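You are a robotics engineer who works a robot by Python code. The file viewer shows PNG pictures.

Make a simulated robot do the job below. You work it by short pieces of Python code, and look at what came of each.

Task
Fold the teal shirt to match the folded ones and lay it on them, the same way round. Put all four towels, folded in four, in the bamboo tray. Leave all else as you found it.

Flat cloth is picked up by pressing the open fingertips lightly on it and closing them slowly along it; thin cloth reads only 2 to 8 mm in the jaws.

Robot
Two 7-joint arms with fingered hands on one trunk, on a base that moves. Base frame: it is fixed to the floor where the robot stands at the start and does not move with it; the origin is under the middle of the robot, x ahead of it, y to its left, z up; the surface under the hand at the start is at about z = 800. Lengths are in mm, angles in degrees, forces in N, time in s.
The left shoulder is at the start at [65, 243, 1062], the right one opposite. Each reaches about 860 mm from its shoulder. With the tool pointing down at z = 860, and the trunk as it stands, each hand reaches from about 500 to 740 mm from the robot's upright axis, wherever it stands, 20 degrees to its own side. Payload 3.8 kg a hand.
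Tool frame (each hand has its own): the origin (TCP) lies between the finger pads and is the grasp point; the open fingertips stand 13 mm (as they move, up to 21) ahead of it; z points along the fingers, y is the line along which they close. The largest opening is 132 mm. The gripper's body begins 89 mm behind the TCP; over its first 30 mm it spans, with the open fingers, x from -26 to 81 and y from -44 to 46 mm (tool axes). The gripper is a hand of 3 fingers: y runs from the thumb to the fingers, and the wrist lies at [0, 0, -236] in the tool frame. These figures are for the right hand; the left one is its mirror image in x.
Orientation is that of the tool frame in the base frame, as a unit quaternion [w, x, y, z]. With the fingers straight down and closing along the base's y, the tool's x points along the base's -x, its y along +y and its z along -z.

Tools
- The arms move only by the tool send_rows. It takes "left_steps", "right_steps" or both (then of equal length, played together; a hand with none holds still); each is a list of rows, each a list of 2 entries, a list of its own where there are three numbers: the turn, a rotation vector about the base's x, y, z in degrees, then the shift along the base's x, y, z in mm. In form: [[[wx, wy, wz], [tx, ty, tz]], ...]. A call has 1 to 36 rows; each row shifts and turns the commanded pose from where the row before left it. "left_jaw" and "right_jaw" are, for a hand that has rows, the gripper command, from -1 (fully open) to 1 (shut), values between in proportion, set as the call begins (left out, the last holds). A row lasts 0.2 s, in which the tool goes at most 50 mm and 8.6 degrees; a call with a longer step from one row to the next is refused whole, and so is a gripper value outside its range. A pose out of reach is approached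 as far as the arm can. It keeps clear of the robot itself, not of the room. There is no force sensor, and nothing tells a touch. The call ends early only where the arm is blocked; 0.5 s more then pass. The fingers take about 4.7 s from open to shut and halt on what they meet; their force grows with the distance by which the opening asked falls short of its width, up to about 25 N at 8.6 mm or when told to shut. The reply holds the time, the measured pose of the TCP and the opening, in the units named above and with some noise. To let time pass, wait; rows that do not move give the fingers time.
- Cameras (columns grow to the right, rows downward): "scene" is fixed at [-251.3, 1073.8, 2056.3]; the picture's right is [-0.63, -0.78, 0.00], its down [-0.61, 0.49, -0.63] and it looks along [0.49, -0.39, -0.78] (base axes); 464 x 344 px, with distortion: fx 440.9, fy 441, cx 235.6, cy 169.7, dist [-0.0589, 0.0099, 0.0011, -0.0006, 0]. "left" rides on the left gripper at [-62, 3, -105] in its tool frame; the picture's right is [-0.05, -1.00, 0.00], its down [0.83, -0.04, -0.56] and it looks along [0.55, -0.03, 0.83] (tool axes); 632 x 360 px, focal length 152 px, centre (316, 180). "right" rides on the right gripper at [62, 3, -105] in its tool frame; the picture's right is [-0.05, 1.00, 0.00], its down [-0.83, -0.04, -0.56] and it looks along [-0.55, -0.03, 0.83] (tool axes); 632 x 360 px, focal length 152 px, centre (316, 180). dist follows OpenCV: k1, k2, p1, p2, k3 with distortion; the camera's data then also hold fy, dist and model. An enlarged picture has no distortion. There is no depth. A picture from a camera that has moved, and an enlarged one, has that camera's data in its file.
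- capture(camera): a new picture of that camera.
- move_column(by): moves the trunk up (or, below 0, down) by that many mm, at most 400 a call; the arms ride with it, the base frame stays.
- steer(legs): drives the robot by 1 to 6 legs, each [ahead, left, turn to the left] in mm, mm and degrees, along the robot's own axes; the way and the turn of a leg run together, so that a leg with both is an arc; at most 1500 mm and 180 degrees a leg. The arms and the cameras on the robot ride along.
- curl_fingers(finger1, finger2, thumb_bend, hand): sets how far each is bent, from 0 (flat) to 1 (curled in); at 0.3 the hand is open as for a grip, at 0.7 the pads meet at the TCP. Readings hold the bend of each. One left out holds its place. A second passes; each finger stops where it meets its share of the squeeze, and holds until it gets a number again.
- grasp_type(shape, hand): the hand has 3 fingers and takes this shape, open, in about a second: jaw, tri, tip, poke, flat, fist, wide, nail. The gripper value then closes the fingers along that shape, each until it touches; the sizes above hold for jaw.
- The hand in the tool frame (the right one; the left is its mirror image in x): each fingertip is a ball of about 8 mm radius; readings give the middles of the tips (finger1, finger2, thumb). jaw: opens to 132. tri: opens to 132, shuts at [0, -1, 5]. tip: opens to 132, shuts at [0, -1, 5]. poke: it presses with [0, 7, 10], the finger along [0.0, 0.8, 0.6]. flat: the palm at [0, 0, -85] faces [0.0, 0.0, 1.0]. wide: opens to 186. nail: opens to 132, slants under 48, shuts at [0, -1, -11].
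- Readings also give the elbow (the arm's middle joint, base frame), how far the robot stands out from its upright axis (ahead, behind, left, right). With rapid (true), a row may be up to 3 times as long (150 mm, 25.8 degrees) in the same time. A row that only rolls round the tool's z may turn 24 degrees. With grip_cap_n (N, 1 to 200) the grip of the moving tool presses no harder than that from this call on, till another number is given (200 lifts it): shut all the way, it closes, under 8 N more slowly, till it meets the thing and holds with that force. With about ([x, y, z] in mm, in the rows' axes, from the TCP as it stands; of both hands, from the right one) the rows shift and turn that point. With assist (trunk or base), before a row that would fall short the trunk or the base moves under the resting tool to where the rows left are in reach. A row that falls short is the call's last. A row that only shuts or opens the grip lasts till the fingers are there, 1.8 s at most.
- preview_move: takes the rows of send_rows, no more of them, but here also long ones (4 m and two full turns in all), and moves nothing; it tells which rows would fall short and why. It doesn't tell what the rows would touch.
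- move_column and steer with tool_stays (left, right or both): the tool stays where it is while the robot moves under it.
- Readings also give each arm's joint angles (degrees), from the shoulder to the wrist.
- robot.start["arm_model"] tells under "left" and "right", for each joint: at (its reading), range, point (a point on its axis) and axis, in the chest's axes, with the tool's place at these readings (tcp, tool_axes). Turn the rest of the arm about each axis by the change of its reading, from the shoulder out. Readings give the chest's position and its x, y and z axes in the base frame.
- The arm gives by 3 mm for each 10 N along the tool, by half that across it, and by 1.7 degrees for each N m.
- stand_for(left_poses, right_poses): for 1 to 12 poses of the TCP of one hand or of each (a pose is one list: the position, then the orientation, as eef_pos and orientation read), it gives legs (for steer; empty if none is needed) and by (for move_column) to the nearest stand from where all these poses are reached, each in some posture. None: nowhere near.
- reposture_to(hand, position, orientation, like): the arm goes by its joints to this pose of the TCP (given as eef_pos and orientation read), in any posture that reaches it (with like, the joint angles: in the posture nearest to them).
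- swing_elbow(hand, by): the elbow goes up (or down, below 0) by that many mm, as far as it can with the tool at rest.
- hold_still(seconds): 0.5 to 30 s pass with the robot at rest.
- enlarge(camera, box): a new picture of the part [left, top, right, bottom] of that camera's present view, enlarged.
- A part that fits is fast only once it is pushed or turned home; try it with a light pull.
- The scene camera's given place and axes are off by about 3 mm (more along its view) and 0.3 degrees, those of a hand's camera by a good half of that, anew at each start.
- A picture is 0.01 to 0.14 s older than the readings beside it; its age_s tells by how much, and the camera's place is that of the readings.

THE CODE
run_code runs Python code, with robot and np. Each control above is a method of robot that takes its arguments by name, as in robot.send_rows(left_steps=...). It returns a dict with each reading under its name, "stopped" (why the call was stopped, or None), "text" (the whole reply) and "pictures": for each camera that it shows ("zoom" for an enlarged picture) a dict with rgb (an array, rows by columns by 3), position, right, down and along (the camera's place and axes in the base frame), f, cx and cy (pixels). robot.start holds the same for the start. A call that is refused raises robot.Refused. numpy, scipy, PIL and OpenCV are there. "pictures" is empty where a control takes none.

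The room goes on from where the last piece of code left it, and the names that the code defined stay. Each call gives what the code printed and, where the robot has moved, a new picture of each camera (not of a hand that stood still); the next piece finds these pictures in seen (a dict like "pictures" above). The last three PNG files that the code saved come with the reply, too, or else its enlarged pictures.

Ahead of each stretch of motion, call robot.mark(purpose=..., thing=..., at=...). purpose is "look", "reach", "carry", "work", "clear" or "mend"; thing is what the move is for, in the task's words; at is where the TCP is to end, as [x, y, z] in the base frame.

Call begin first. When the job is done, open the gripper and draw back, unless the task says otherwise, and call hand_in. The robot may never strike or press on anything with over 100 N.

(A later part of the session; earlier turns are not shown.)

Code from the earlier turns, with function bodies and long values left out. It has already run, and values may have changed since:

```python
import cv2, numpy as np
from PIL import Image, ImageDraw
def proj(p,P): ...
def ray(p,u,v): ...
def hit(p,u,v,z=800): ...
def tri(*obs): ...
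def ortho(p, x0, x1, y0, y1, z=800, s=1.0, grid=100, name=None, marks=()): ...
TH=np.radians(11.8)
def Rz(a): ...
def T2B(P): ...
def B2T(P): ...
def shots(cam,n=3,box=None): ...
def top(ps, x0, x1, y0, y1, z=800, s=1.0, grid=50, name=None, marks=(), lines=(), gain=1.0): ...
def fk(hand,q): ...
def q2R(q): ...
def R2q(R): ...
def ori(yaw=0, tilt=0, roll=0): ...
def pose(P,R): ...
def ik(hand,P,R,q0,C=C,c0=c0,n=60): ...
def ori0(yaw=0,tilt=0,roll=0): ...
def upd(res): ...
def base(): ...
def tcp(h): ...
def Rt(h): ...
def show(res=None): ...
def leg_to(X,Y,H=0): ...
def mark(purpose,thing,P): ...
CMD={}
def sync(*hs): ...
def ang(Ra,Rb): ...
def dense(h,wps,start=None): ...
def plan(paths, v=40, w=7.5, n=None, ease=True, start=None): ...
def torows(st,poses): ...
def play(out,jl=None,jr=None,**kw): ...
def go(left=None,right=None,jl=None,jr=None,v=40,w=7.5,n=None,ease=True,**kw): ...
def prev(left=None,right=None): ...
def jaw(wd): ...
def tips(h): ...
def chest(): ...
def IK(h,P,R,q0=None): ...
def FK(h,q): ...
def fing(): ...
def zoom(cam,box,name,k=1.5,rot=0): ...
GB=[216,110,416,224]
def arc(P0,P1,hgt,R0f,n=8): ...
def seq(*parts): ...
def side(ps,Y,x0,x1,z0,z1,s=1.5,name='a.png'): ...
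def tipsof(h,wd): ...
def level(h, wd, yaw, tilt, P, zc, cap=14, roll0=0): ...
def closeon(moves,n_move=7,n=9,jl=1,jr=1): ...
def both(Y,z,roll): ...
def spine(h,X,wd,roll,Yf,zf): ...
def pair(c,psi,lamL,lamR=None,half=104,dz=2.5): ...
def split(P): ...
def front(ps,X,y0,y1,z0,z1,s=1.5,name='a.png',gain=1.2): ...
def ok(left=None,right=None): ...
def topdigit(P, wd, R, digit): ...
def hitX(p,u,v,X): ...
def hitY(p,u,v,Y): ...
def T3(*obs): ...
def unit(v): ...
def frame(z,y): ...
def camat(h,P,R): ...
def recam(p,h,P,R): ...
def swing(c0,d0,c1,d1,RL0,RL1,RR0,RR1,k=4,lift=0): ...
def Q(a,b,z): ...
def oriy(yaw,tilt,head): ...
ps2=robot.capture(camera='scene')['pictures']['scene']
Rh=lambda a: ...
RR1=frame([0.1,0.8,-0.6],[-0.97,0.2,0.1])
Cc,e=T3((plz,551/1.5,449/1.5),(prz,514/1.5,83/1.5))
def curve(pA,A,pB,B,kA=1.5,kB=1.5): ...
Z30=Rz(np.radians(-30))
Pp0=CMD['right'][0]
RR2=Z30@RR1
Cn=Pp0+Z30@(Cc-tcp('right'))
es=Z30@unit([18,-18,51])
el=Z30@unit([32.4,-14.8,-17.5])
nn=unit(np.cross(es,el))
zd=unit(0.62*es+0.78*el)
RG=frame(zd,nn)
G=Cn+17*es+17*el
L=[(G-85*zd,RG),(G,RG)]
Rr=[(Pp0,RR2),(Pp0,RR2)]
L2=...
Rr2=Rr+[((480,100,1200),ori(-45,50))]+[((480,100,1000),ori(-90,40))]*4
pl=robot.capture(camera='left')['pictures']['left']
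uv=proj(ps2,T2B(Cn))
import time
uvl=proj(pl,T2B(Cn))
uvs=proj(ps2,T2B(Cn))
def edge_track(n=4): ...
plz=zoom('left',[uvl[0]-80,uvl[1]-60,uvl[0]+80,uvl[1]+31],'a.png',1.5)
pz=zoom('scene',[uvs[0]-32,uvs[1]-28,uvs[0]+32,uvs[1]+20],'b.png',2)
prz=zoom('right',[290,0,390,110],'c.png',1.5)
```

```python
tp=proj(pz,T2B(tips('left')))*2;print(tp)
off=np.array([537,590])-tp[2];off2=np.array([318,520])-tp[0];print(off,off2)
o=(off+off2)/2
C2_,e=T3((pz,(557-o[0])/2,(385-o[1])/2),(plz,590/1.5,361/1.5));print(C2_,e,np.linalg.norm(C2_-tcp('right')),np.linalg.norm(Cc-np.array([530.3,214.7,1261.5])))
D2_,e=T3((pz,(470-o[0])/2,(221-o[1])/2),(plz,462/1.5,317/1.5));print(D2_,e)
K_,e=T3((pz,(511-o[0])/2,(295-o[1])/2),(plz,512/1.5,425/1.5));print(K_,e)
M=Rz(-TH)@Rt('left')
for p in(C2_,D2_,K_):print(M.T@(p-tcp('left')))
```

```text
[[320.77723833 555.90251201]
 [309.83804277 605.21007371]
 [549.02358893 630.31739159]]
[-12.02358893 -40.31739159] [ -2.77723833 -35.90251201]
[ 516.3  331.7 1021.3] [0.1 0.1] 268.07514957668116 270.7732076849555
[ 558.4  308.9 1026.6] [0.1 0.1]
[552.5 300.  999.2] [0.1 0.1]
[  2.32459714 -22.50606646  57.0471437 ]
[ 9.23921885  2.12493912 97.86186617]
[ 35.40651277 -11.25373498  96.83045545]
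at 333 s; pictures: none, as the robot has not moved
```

```python
P0=CMD['left'][0];Mc=Rz(-TH)@CMD['left'][1]
W1=P0+Mc@np.array([2,-20,35.]);G=P0+Mc@np.array([2,-19.5,79.])
if ok(left=[(W1,RG),(G,RG)]):
    go(left=[(W1,RG),(G,RG)],v=20)
    pa=zoom('left',GB,'a.png',1.5)
    play({'left':[(G,RG)]*7},jl=1);fing()
    pb=zoom('left',GB,'b.png',1.5)
```

```text
rows 7 err {'left': [1.6, -0.2, 0.4, np.float64(0.2)]} w 34.1 0.0 stopped None
rows 7 err {'left': [1.3, 0.0, 0.2, np.float64(0.1)]} w 0.0 0.0 stopped None
left [[-12.3, 7.3, 5.4], [12.3, 3.7, 6.4], [-0.1, -8.0, 4.9]] [0.7, 0.71, 0.7] tipz [1040.9 1016.8 1026.8]
right [[12.5, 6.9, 5.3], [-12.5, 4.9, 4.9], [0.2, -7.8, 4.6]] [0.71, 0.71, 0.7] tipz [1249.6 1269.6 1258.3]
at 337 s; pictures: scene, left, a.png, b.png
```

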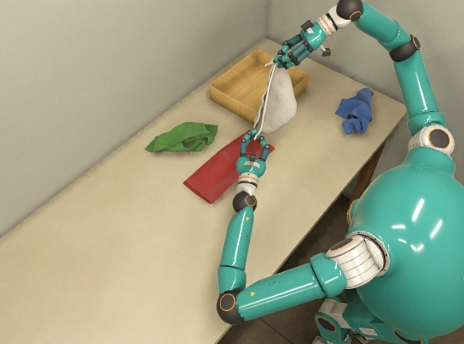

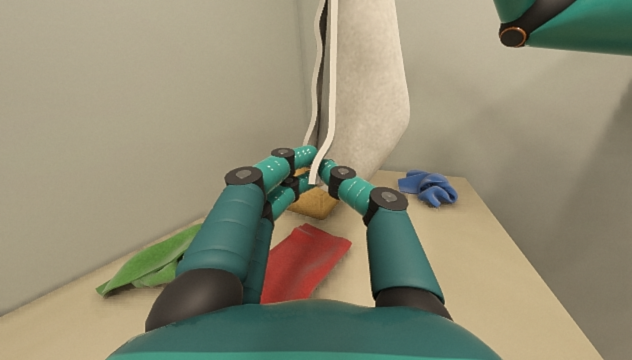

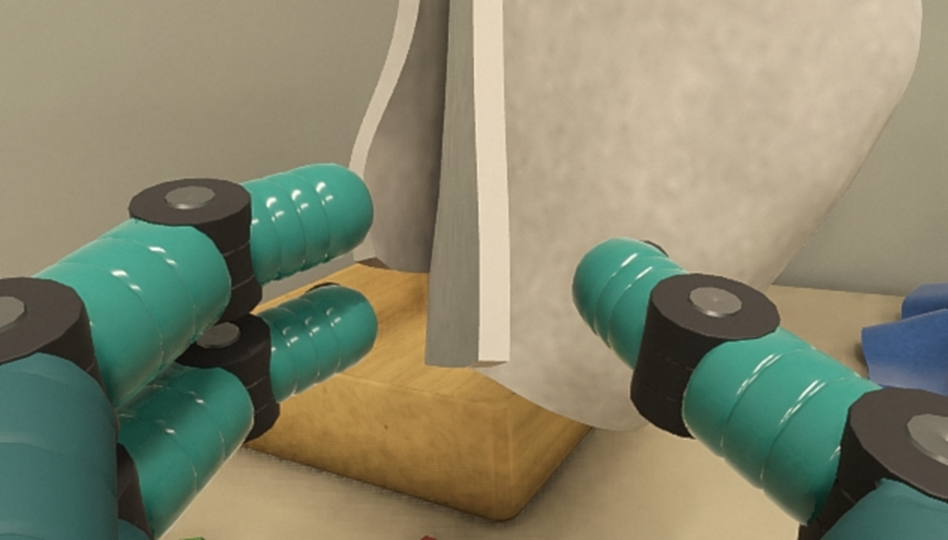

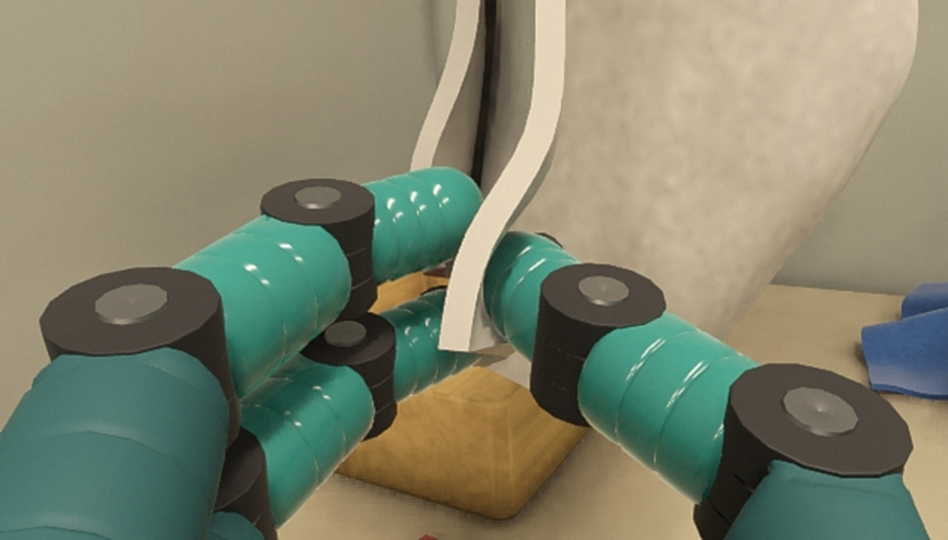

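```python
L=[((540,385,1150),frame([0.7,-0.6,-0.35],[0.2,0.7,-0.6])),((520,385,1300),ori(45,54))]
Rr=[((528,195,1245),RR2),((515,185,1200),RR2)]
Rr3=[((470,110,1170),frame([0.6,0.65,-0.45],[-0.73,0.68,0])),((440,90,1060),frame([0.65,0.7,-0.3],[-0.73,0.68,0]))]
if ok(L+[L[-1]]*2,Rr+Rr3):
    mark('mend','white towel',L[-1][0])
    go(L,Rr,v=30)
    fing()
    play(seq(({'right':[(Rr[-1][0]+np.array([-4,-6,0]),RR2)]},dict(n=4)),({'right':Rr3},dict(v=30))),jr=jaw(50))
show();fing()
u=proj(ps2,T2B(tcp('left')-[0,0,240]));print(u)
pz=zoom('scene',[u[0]-85,max(0,u[1]-64),u[0]+85,max(0,u[1]-64)+126],'a.png',2)
pr=robot.capture(camera='right')['pictures']['right'];Image.fromarray(pr['rgb']).resize((1264,720),Image.LANCZOS).save('b.png')
pa=zoom('left',[100,0,532,246],'c.png',1.5)
```

```text
rows 17 err {'left': [-0.3, -3.1, -1.2, np.float64(0.6)], 'right': [-0.2, 1.7, 1.4, np.float64(0.4)]} w 0.0 0.0 stopped None
left [[-11.9, 6.2, 6.6], [12.3, 3.7, 6.4], [0.4, -7.5, 3.9]] [0.71, 0.71, 0.7] tipz [1298.2 1285.9 1300.5]
right [[12.2, 8.4, 4.2], [-12.5, 4.9, 4.9], [0.2, -7.8, 4.6]] [0.7, 0.71, 0.7] tipz [1190.  1209.  1197.7]
rows 13 err {'right': [-0.0, 0.4, -0.6, np.float64(0.3)]} w 0.0 49.9 stopped None
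t 344.2 base [-1.230e+01  2.957e+02 -2.000e-01] stopped None chest [  27.  296. 1074.] pitch 26.8
left [ 521.2  385.1 1300.3] z [ 0.81  0.   -0.59] y [-0.42  0.71 -0.57] w 0.0 q [157.8, 60.9, -73.0, 97.4, 82.9, -97.0, -156.2] elb [ 277.  650. 1312.]
right [ 440.    90.4 1059.4] z [ 0.65  0.7  -0.3 ] y [-0.73  0.68 -0.  ] w 49.9 q [108.8, 124.7, -81.1, 142.2, 142.7, -9.0, -129.7] elb [  46. -246. 1178.]
left [[-11.9, 6.2, 6.6], [12.3, 3.7, 6.4], [0.4, -7.5, 3.9]] [0.7, 0.71, 0.7] tipz [1299.7 1287.4 1302.1]
right [[11.8, 32.9, 5.4], [-12.1, 32.8, 4.9], [0.9, -33.6, 3.4]] [0.55, 0.55, 0.55] tipz [1046.5 1069.4 1057.6]
[245.5167782  143.77653318]
at 346 s; pictures: scene, right, left, a.png, b.png, c.png
```

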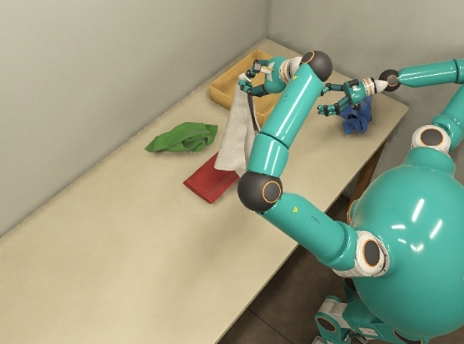

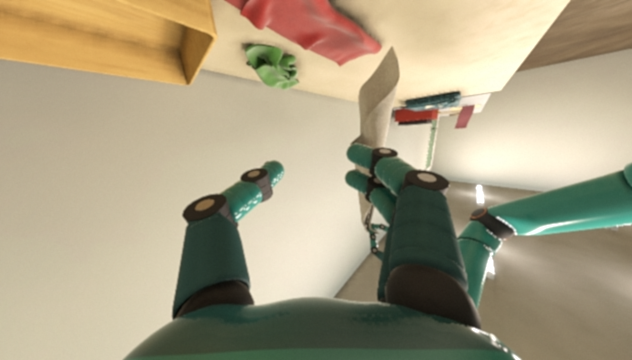

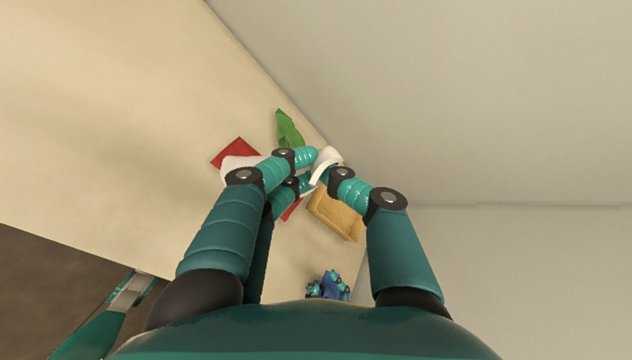

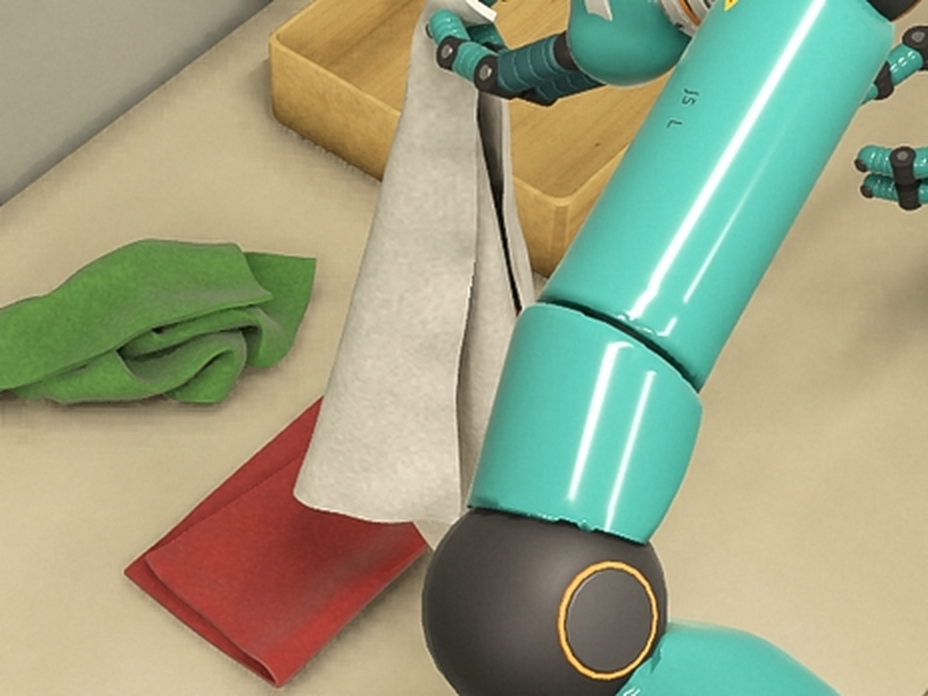

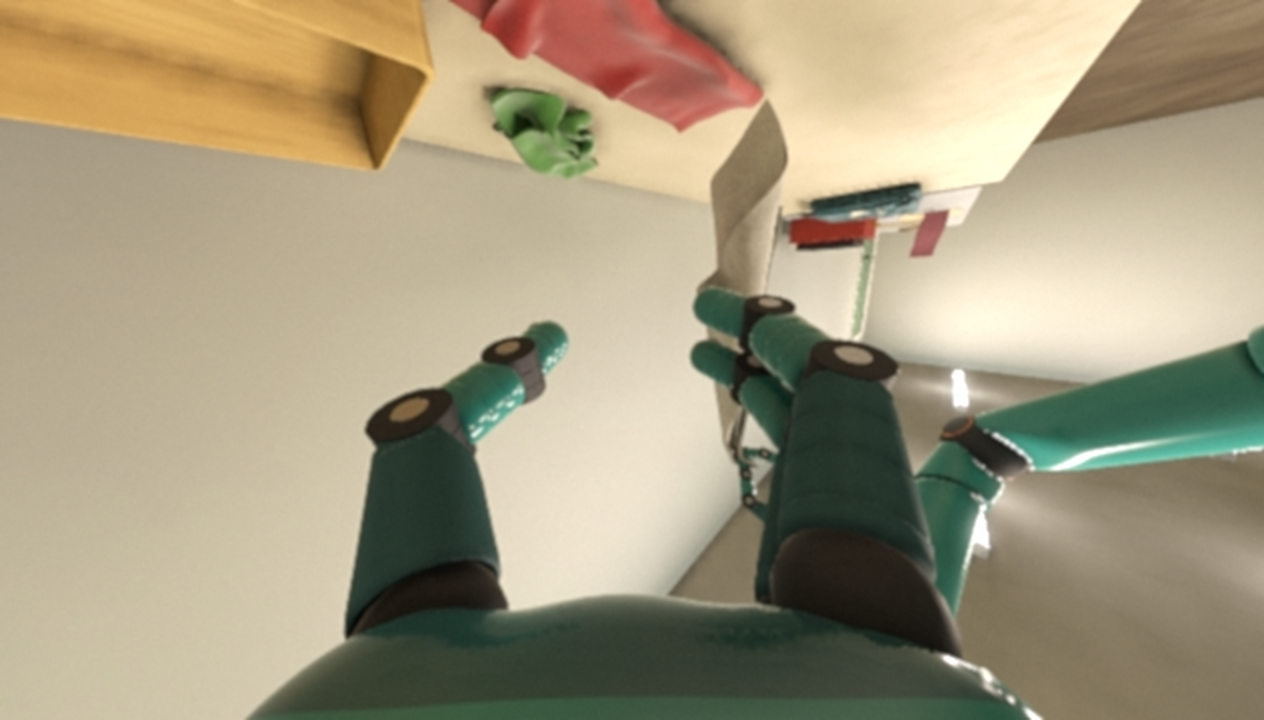

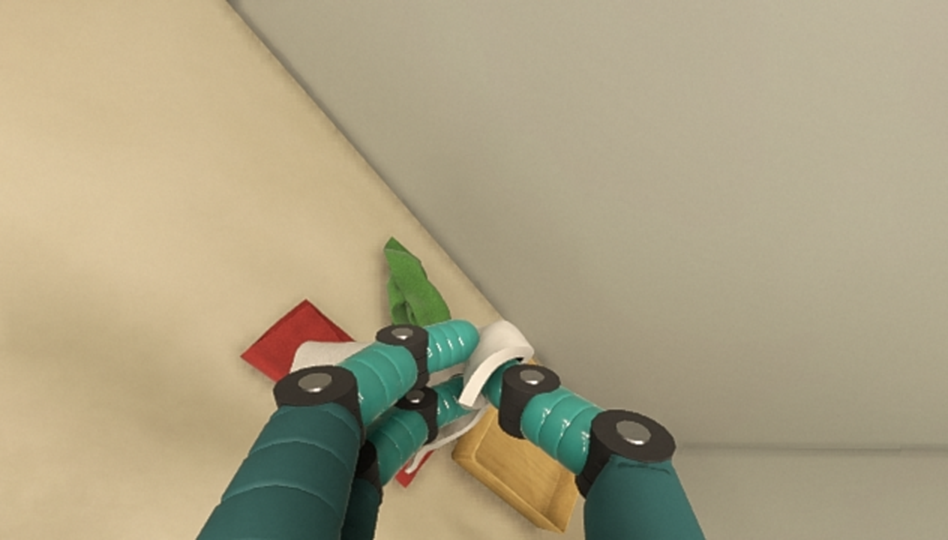

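```python
pa=zoom('left',[266,130,366,230],'a.png',1.5)
prz=zoom('right',[280,30,480,250],'b.png',2,rot=180)
pz=zoom('scene',[205,65,285,125],'c.png',2)
for Y in(350,385,420): print(hitY(pr,765/2,98/2,Y).round(0),hitY(pr,712/2,185/2,Y).round(0),hitY(pr,700/2,290/2,Y).round(0))
```

```text
[500. 350. 878.] [555. 350. 941.] [ 569.  350. 1057.]
[515. 385. 862.] [575. 385. 931.] [ 591.  385. 1060.]
[530. 420. 846.] [595. 420. 922.] [ 612.  420. 1062.]
at 352 s; pictures: a.png, b.png, c.png
```

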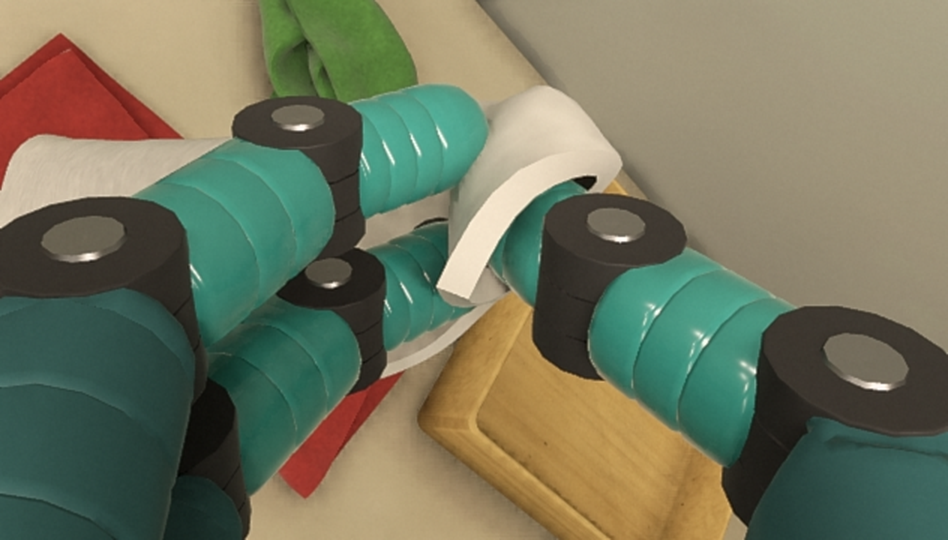

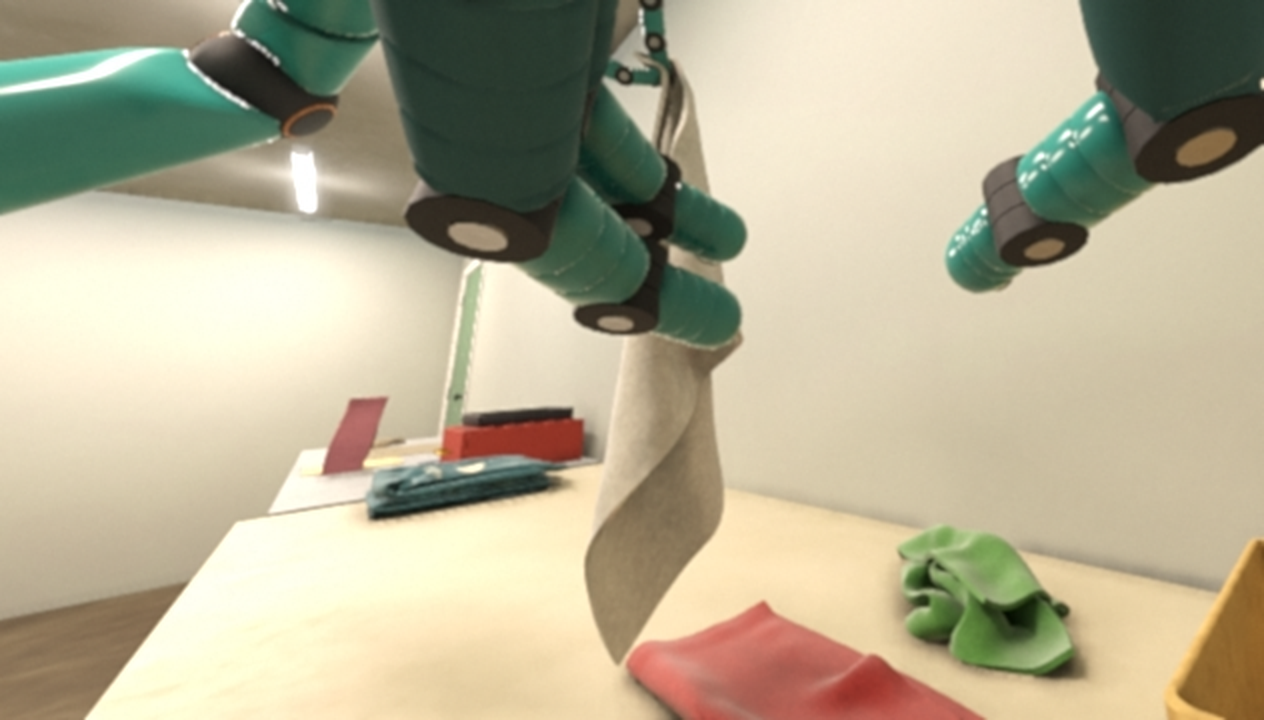

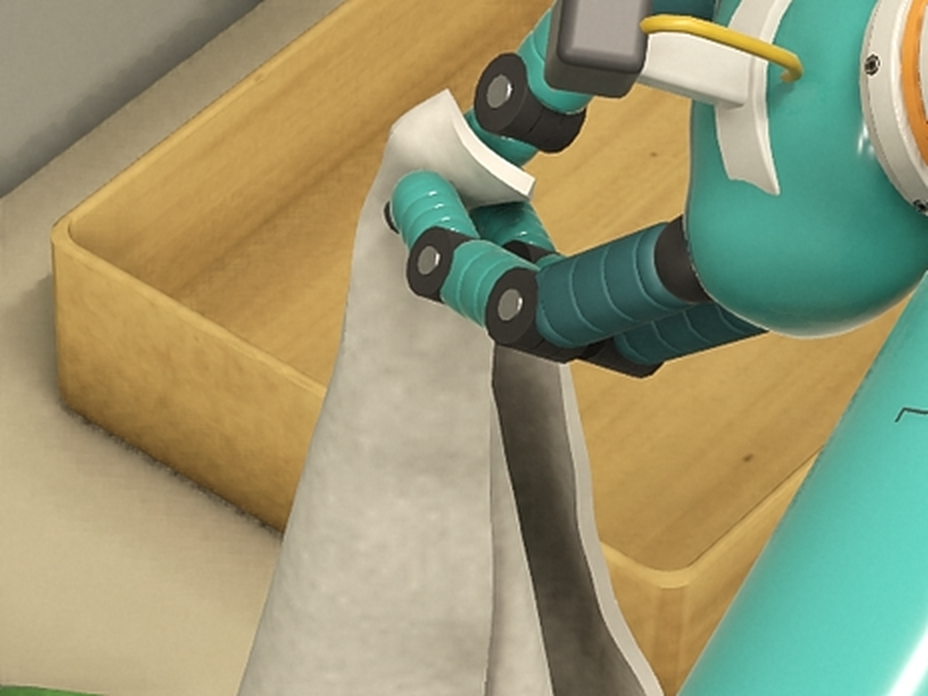

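```python
pz=zoom('scene',[195,125,275,195],'a.png',2)
plz=zoom('left',[200,130,320,230],'c.png',1.5)
prz=zoom('right',[330,35,430,165],'b.png',2,rot=180)
```

```text
at 353 s; pictures: a.png, c.png, b.png
```

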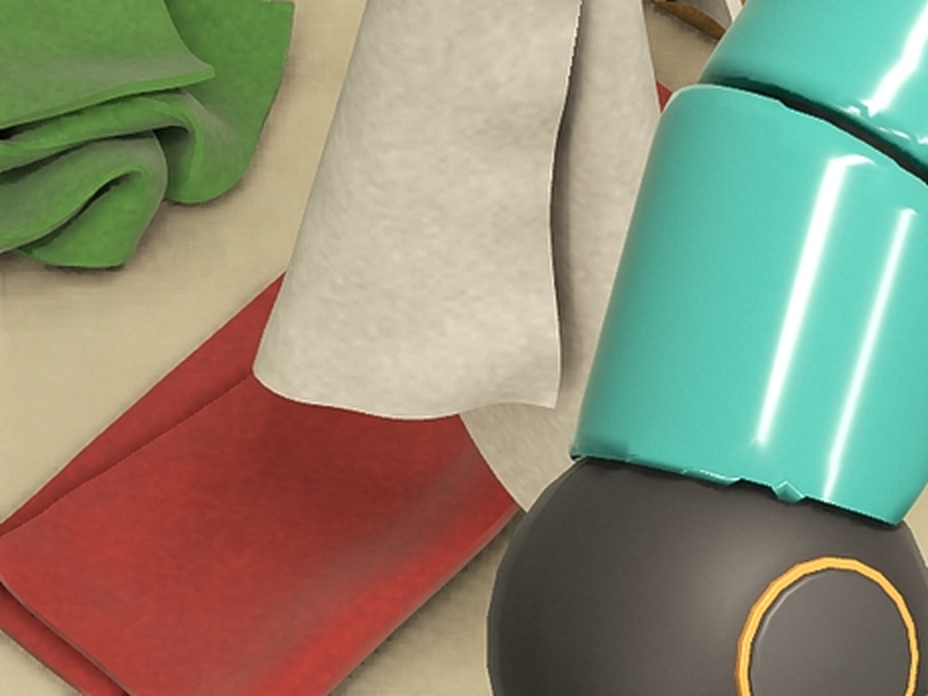

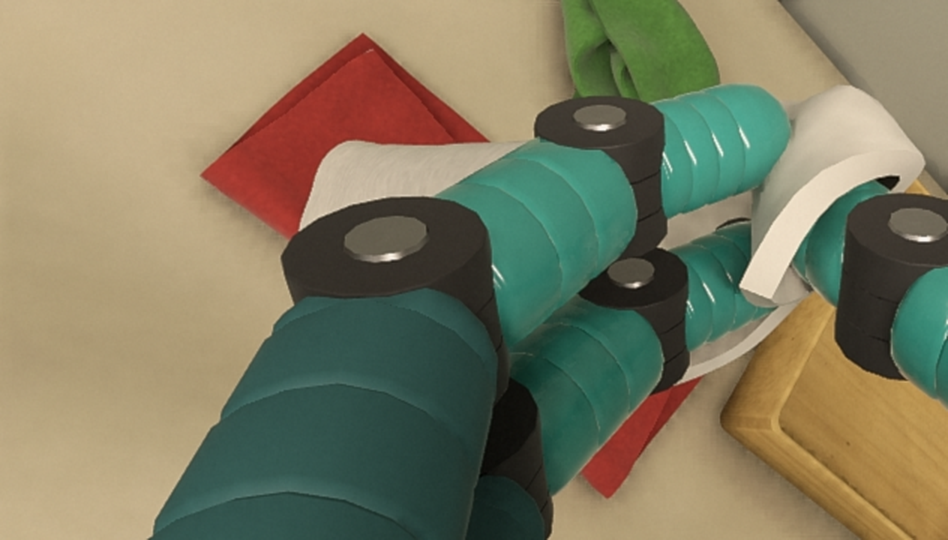

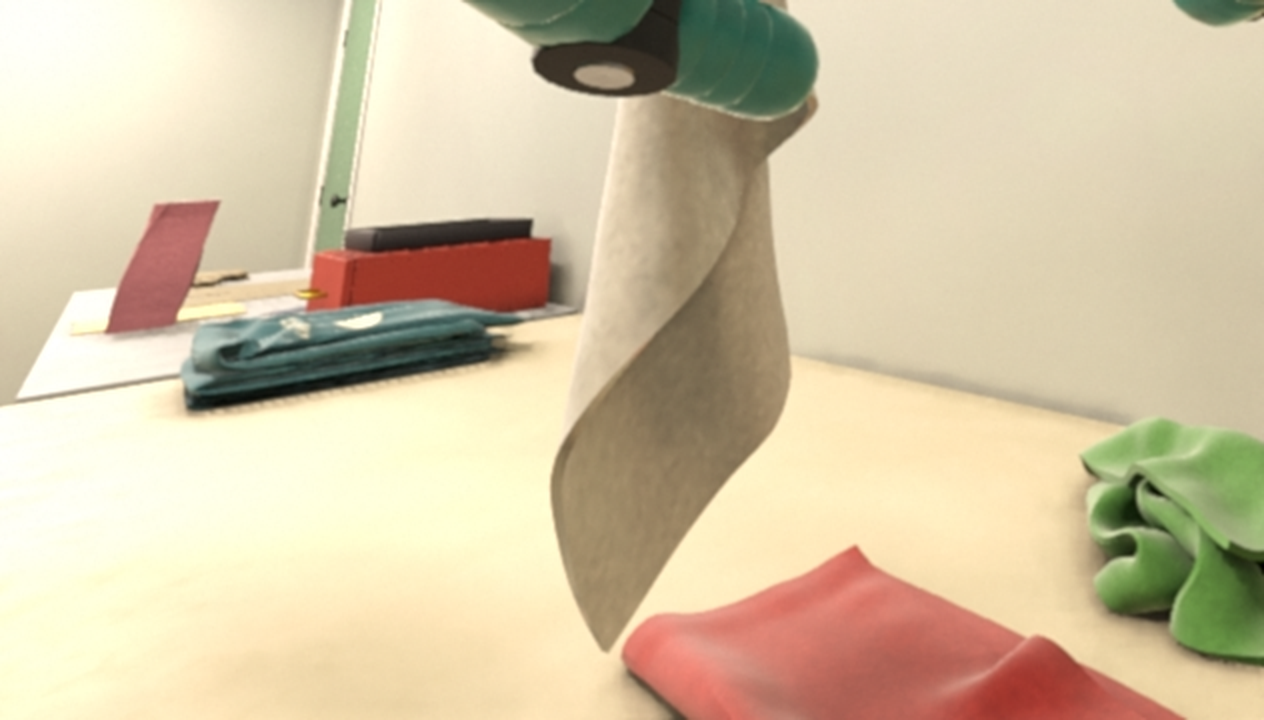

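```python
for z in(945,960,975):
    d=B2T(hit(pz,556/2,407/2,z));k=B2T(hit(pz,255/2,372/2,z-20));print(d.round(0),np.linalg.norm(d-tcp('left')).round(0),k.round(0))
Pl=CMD['left'][0]
Dn=Pl+Rz(np.radians(42))@(B2T(hit(pz,556/2,407/2,958))+[-5,0,0]-Pl);print(Dn)
zd=unit([0.25,0.92,-0.3]);RG=frame(zd,[-0.96,0.26,0])
L=[(Pl,ori(62,54)),(Pl,ori(78,54))]
Rr=[((450,170,1020),frame([0.4,0.8,-0.45],[-0.9,0.45,0])),(Dn+[0,0,20]-115*zd,RG)]
print(ok(L,Rr))
print(ok(L+[L[-1],((520,440,1150),ori(90,40)),((350,440,900),ori(90,0)),((500,440,835),ori(90,-25))],Rr+[(Dn+[0,0,20]+15*zd,RG),((520,120,1150),ori(90,40)),((350,120,900),ori(90,0)),((500,120,835),ori(90,-25))]))
```

```text
[527. 381. 945.] 355.0 [625. 420. 925.]
[520. 390. 960.] 340.0 [616. 429. 940.]
[512. 400. 975.] 326.0 [608. 438. 955.]
[514.18027997 385.07962066 958.        ]
True
True
at 353 s; pictures: scene
```

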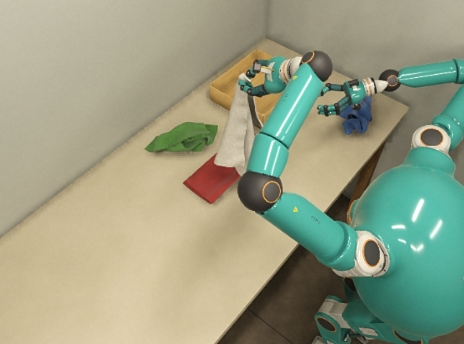

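```python
L=[(Pl,ori(64,54)),(Pl,ori(82,54))]
Rr=[((450,160,1030),frame([0.4,0.8,-0.45],[-0.9,0.45,0])),(Dn+[0,0,20]-135*zd,RG)]
if ok(L,Rr):
    mark('mend','white towel, long-edge corner',Dn+[0,0,20])
    go(L,Rr,v=24,w=4.5,jr=jaw(40))
show()
time.sleep(1.0)
pr=robot.capture(camera='right')['pictures']['right'];uv=proj(pr,T2B(Dn));print(uv)
prz=zoom('right',[uv[0]-120,uv[1]-75,uv[0]+120,uv[1]+61],'a.png',1.5,rot=180)
plz=zoom('left',[180,100,400,260],'c.png',1.5)
pz=zoom('scene',[205,115,295,190],'b.png',2)
```

```text
rows 11 err {'left': [1.0, -0.3, 0.2, np.float64(0.4)], 'right': [-0.2, 0.2, -0.0, np.float64(0.1)]} w 0.0 41.9 stopped None
t 355.7 base [-1.230e+01  2.957e+02 -2.000e-01] stopped None chest [  27.  296. 1075.] pitch 26.7
left [ 521.   384.7 1300.2] z [ 0.81 -0.01 -0.59] y [-0.58  0.14 -0.8 ] w 0.0 q [156.1, 60.7, -70.4, 97.5, 82.0, -98.1, -119.2] elb [ 282.  650. 1307.]
right [ 480.2  261.  1018.5] z [ 0.25  0.92 -0.3 ] y [-0.96  0.26 -0.  ] w 41.9 q [97.7, 84.1, -67.3, 122.8, 138.4, -17.8, -136.4] elb [ 255. -204. 1112.]
[315.36604936 112.7748875 ]
at 359 s; pictures: scene, right, left, a.png, c.png, b.png
```

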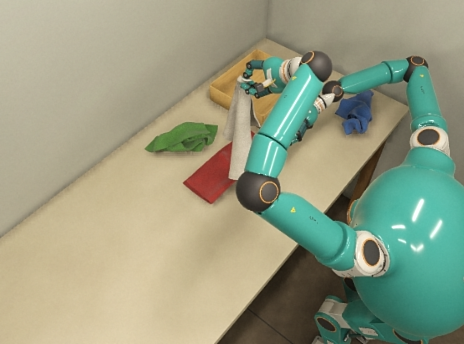

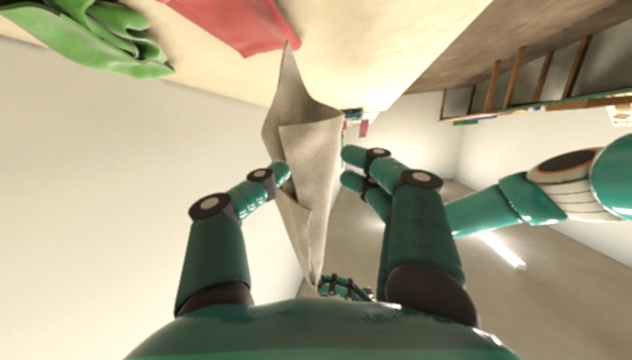

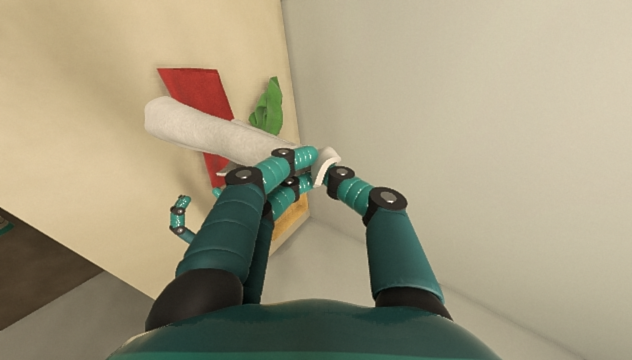

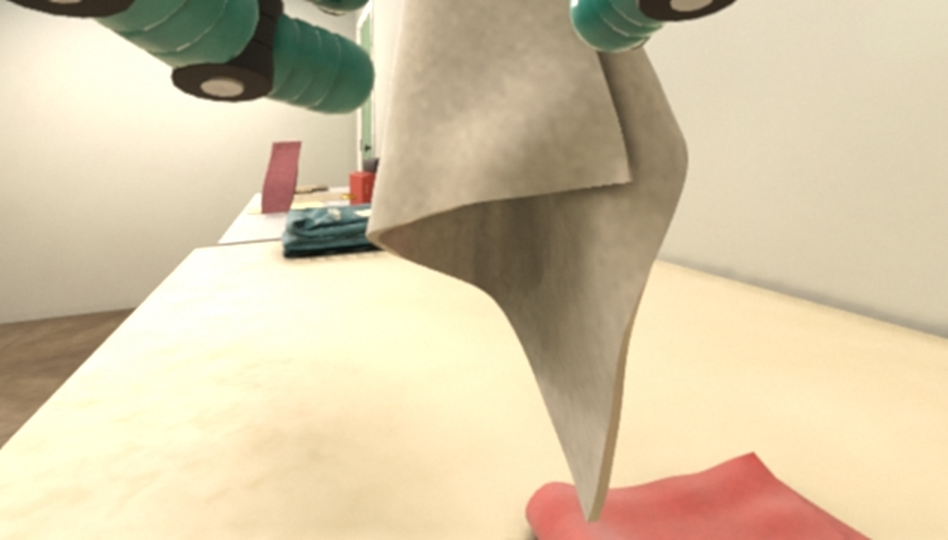

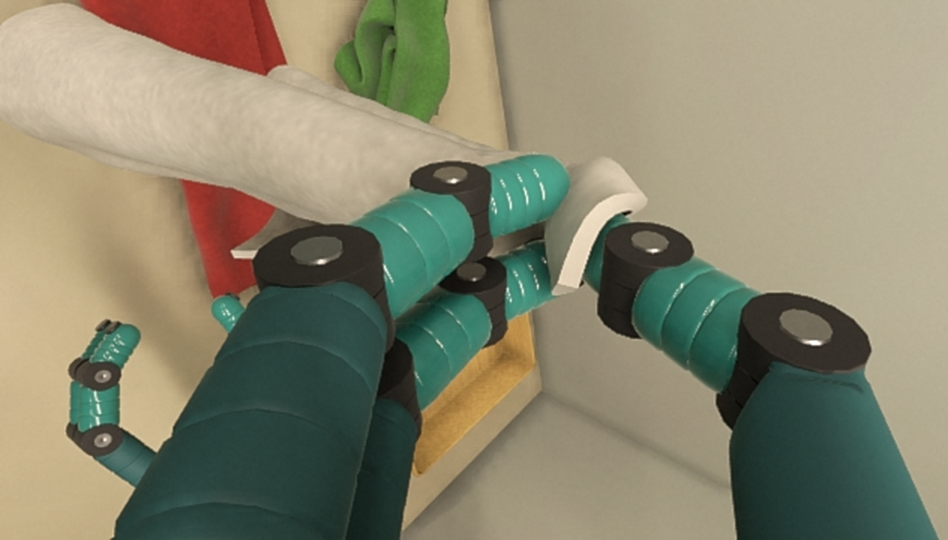

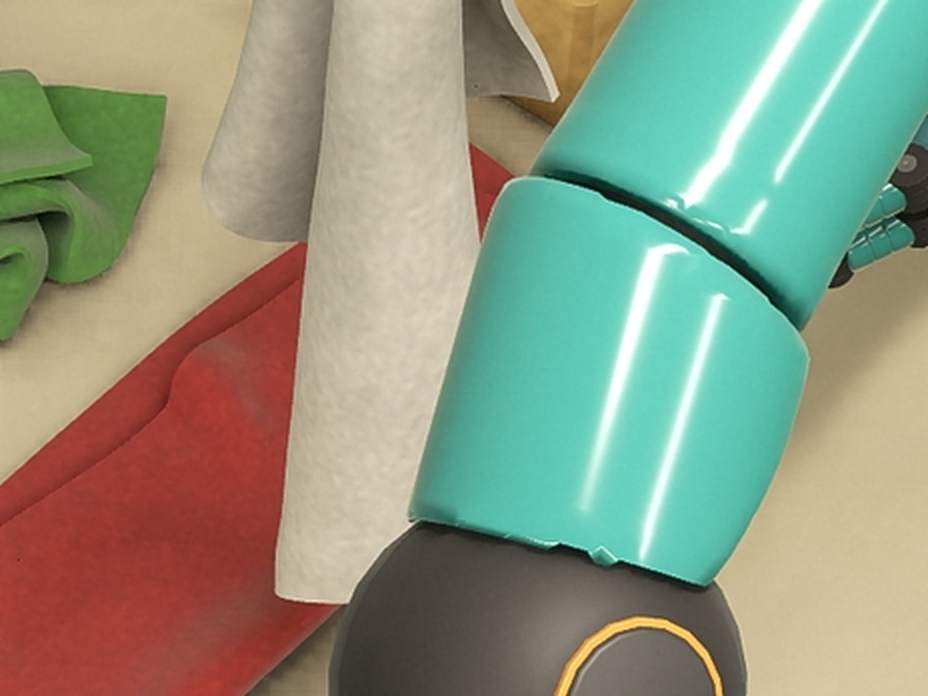

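```python
def r180(p,u,v,k=1.5):
    h,w=p['rgb'].shape[:2];return (p,w-1-u/k,h-1-v/k)
print('bulge',T3(r180(prz,368,235),(plz,5/1.5,30/1.5)),T3(r180(prz,368,235),(pz,290/2,598/2)))
for Y in(340,360,380,400,420):
    print(Y,'D',hitY(*r180(prz,629,181),Y).round(0),'mid',hitY(*r180(prz,480,204),Y).round(0),'bul',hitY(*r180(prz,368,235),Y).round(0),'low',hitY(*r180(prz,595,520),Y).round(0),'wing',hitY(*r180(prz,687,165),Y).round(0))
print('A',T3((pz,555/2,98/2),(plz,234/1.5,254/1.5)))
print('wing2',T3((pz,205/2,190/2),(plz,280/1.5,67/1.5)))
print(B2T(prz['position']))
```

```text
bulge (array([491. , 427. , 958.7]), array([10.6, 10.6])) (array([499.2, 464.2, 960.1]), array([16., 16.]))
340 D [558. 340. 977.] mid [505. 340. 974.] bul [470. 340. 968.] low [534. 340. 887.] wing [582. 340. 981.]
360 D [570. 360. 976.] mid [511. 360. 972.] bul [472. 360. 965.] low [543. 360. 876.] wing [596. 360. 980.]
380 D [581. 380. 974.] mid [517. 380. 970.] bul [475. 380. 963.] low [553. 380. 865.] wing [610. 380. 979.]
400 D [593. 400. 973.] mid [523. 400. 968.] bul [477. 400. 960.] low [562. 400. 854.] wing [624. 400. 978.]
420 D [605. 420. 972.] mid [529. 420. 967.] bul [480. 420. 958.] low [571. 420. 843.] wing [638. 420. 977.]
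A (array([ 511.2,  326.8, 1100. ]), array([1.2, 1.2]))
wing2 (array([ 599.6,  393.5, 1045.9]), array([7.4, 7.4]))
[446.06841374 147.39562498 991.        ]
at 359 s; pictures: none, as the robot has not moved
```

```python
prz=zoom('right',[180,20,460,300],'a.png',2,rot=180)
plz=zoom('left',[110,70,330,220],'c.png',1.5)
pz=zoom('scene',[205,115,295,190],'b.png',2)
```

```text
at 363 s; pictures: a.png, c.png, b.png
```

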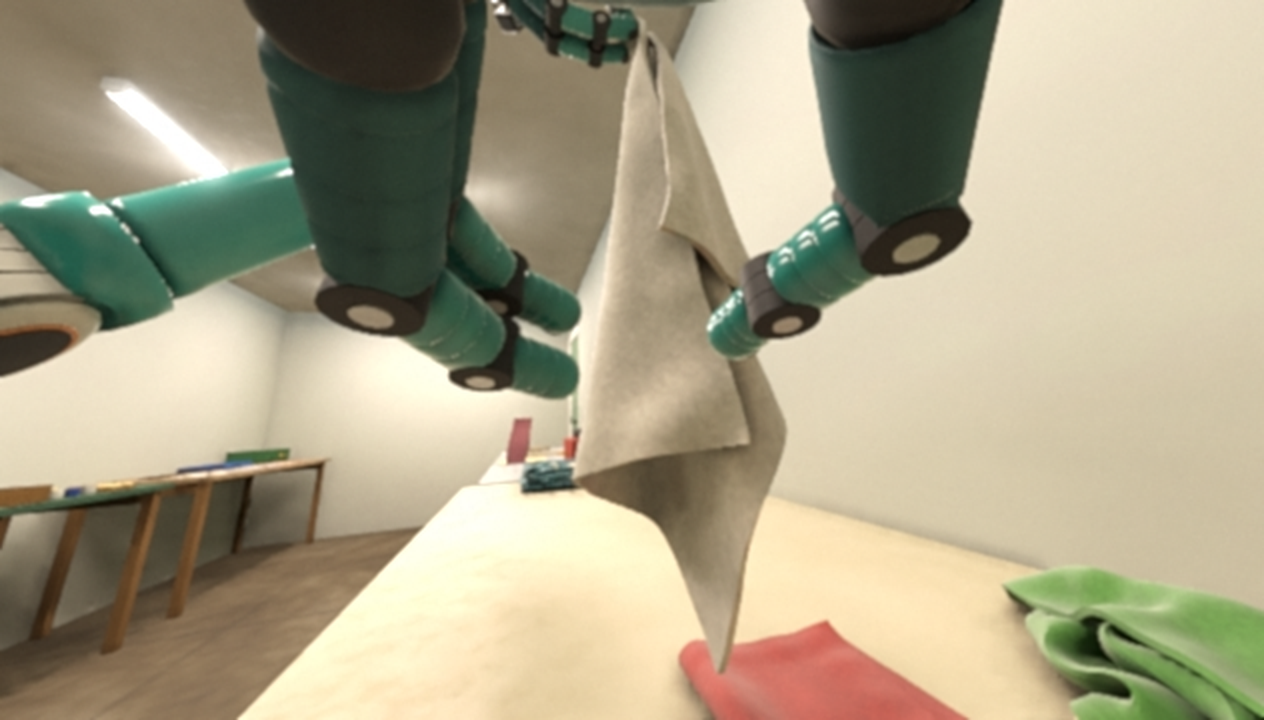

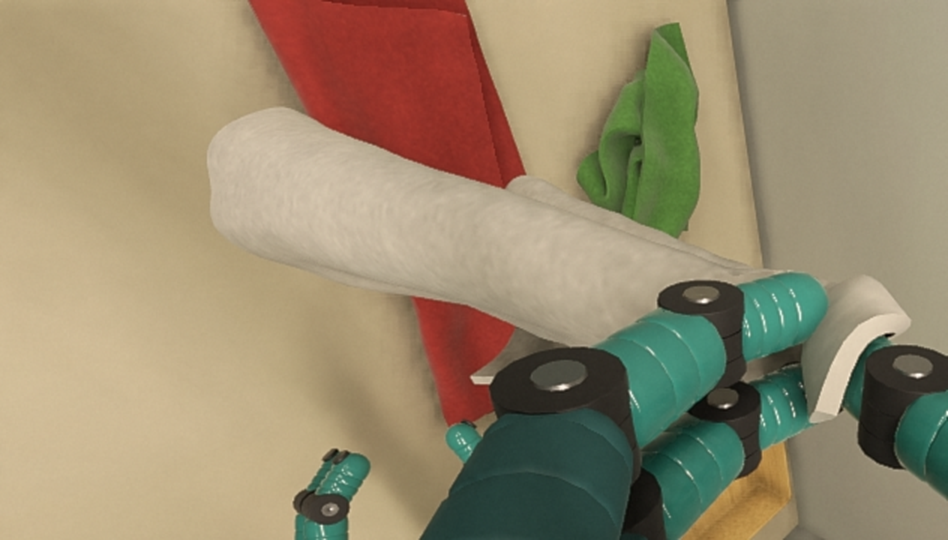

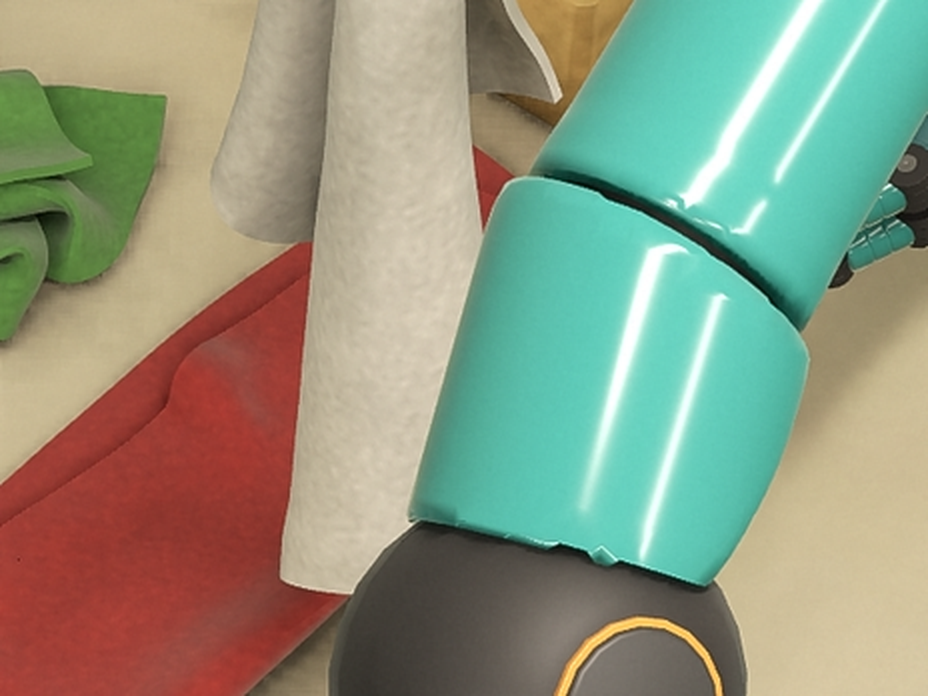

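```python
A_=T3(r180(prz,660,230,2),(plz,472/1.5,379/1.5));print('A',A_,np.linalg.norm(A_[0]-tcp('left')))
print('A s',T3(r180(prz,660,230,2),(pz,558/2,100/2)))
print('pinch',proj(prz,T2B(tcp('left')))*2, 1263-640,719-20)
for Y in(340,360,380,400,420,440,460):
    d=hitY(*r180(prz,748,443,2),Y);b=hitY(*r180(prz,577,482,2),Y);m=hitY(*r180(prz,660,455,2),Y);lo=hitY(*r180(prz,722,670,2),Y)
    print(Y,'D',d.round(0),np.linalg.norm(d-tcp('left')).round(0),(proj(plz,T2B(d))*1.5).round(0),'mid',m.round(0),(proj(plz,T2B(m))*1.5).round(0),'bul',b.round(0),(proj(plz,T2B(b))*1.5).round(0),(proj(pz,T2B(b))*2).round(0),'low',lo.round(0),np.linalg.norm(lo-tcp('left')).round(0))
```

```text
A (array([ 513.3,  320.6, 1086.8]), array([1.5, 1.5])) 222.94898351435592
A s (array([ 514.4,  322.2, 1089.4]), array([2.7, 2.7]))
pinch [633.31830686 684.26566244] 623 699
340 D [560. 340. 977.] 329.0 [447. 272.] mid [511. 340. 974.] [357. 301.] bul [471. 340. 966.] [266. 327.] [612. 444.] low [534. 340. 884.] 419.0
360 D [572. 360. 975.] 330.0 [451. 234.] mid [518. 360. 973.] [350. 263.] bul [473. 360. 963.] [245. 289.] [571. 480.] low [543. 360. 873.] 428.0
380 D [584. 380. 974.] 332.0 [454. 196.] mid [525. 380. 971.] [342. 223.] bul [476. 380. 960.] [224. 249.] [529. 516.] low [552. 380. 862.] 439.0
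400 D [596. 400. 972.] 337.0 [458. 157.] mid [531. 400. 969.] [334. 182.] bul [478. 400. 958.] [201. 207.] [487. 553.] low [561. 400. 851.] 451.0
420 D [607. 420. 971.] 342.0 [462. 117.] mid [538. 420. 967.] [326. 139.] bul [481. 420. 955.] [176. 162.] [445. 589.] low [570. 420. 840.] 464.0
440 D [619. 440. 969.] 349.0 [465.  77.] mid [545. 440. 966.] [317.  94.] bul [484. 440. 953.] [150. 114.] [402. 626.] low [579. 440. 829.] 478.0
460 D [631. 460. 968.] 358.0 [469.  36.] mid [552. 460. 964.] [308.  48.] bul [486. 460. 950.] [123.  62.] [359. 664.] low [588. 460. 818.] 493.0
at 363 s; pictures: none, as the robot has not moved
```

```python
Z=Rz(np.radians(-78));RL2=Z@CMD['left'][1]
Dn=Pl+Z@(np.array([560,340,977.])-Pl);print(Dn)
zd=unit([0.1,0.97,-0.2]);RG=frame(zd,[-0.99,0.1,0])
L=[(Pl,RL2)];Rr=[(Dn+[0,0,20]-85*zd,RG)]
if ok(L,Rr):
    go(L,Rr,w=5.5)
    robot.hold_still(seconds=1.0)
show()
prz=zoom('right',[180,20,460,300],'a.png',2,rot=180)
plz=zoom('left',[110,70,330,220],'c.png',1.5)
pz=zoom('scene',[205,115,295,190],'b.png',2)
```

```text
[484.2998256  336.51806988 977.        ]
left hand would fall short: row 1 (row 1: joint 7 at its end (1 is at the shoulder); short by 0.0 mm and 28.0 degrees; another posture of the arm reaches the last pose; with assist the robot looks for a place from which the rows are in reach)
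left fingertips at the last pose, as now bent (base frame): [[444.0, 487.0, 1293.0], [421.0, 477.0, 1292.0], [433.0, 476.0, 1304.0]]
right fingertips at the last pose, as now bent (base frame): [[386.0, 345.0, 1001.0], [386.0, 350.0, 1025.0], [443.0, 352.0, 1013.0]]
t 355.7 base [-1.230e+01  2.957e+02 -2.000e-01] stopped None chest [  27.  296. 1075.] pitch 26.7
left [ 521.   384.7 1300.2] z [ 0.81 -0.01 -0.59] y [-0.58  0.14 -0.8 ] w 0.0 q [156.1, 60.7, -70.4, 97.5, 82.0, -98.1, -119.2] elb [ 282.  650. 1307.]
right [ 480.2  261.  1018.5] z [ 0.25  0.92 -0.3 ] y [-0.96  0.26 -0.  ] w 41.9 q [97.7, 84.1, -67.3, 122.8, 138.4, -17.8, -136.4] elb [ 255. -204. 1112.]
at 363 s; pictures: scene, a.png, c.png, b.png
```

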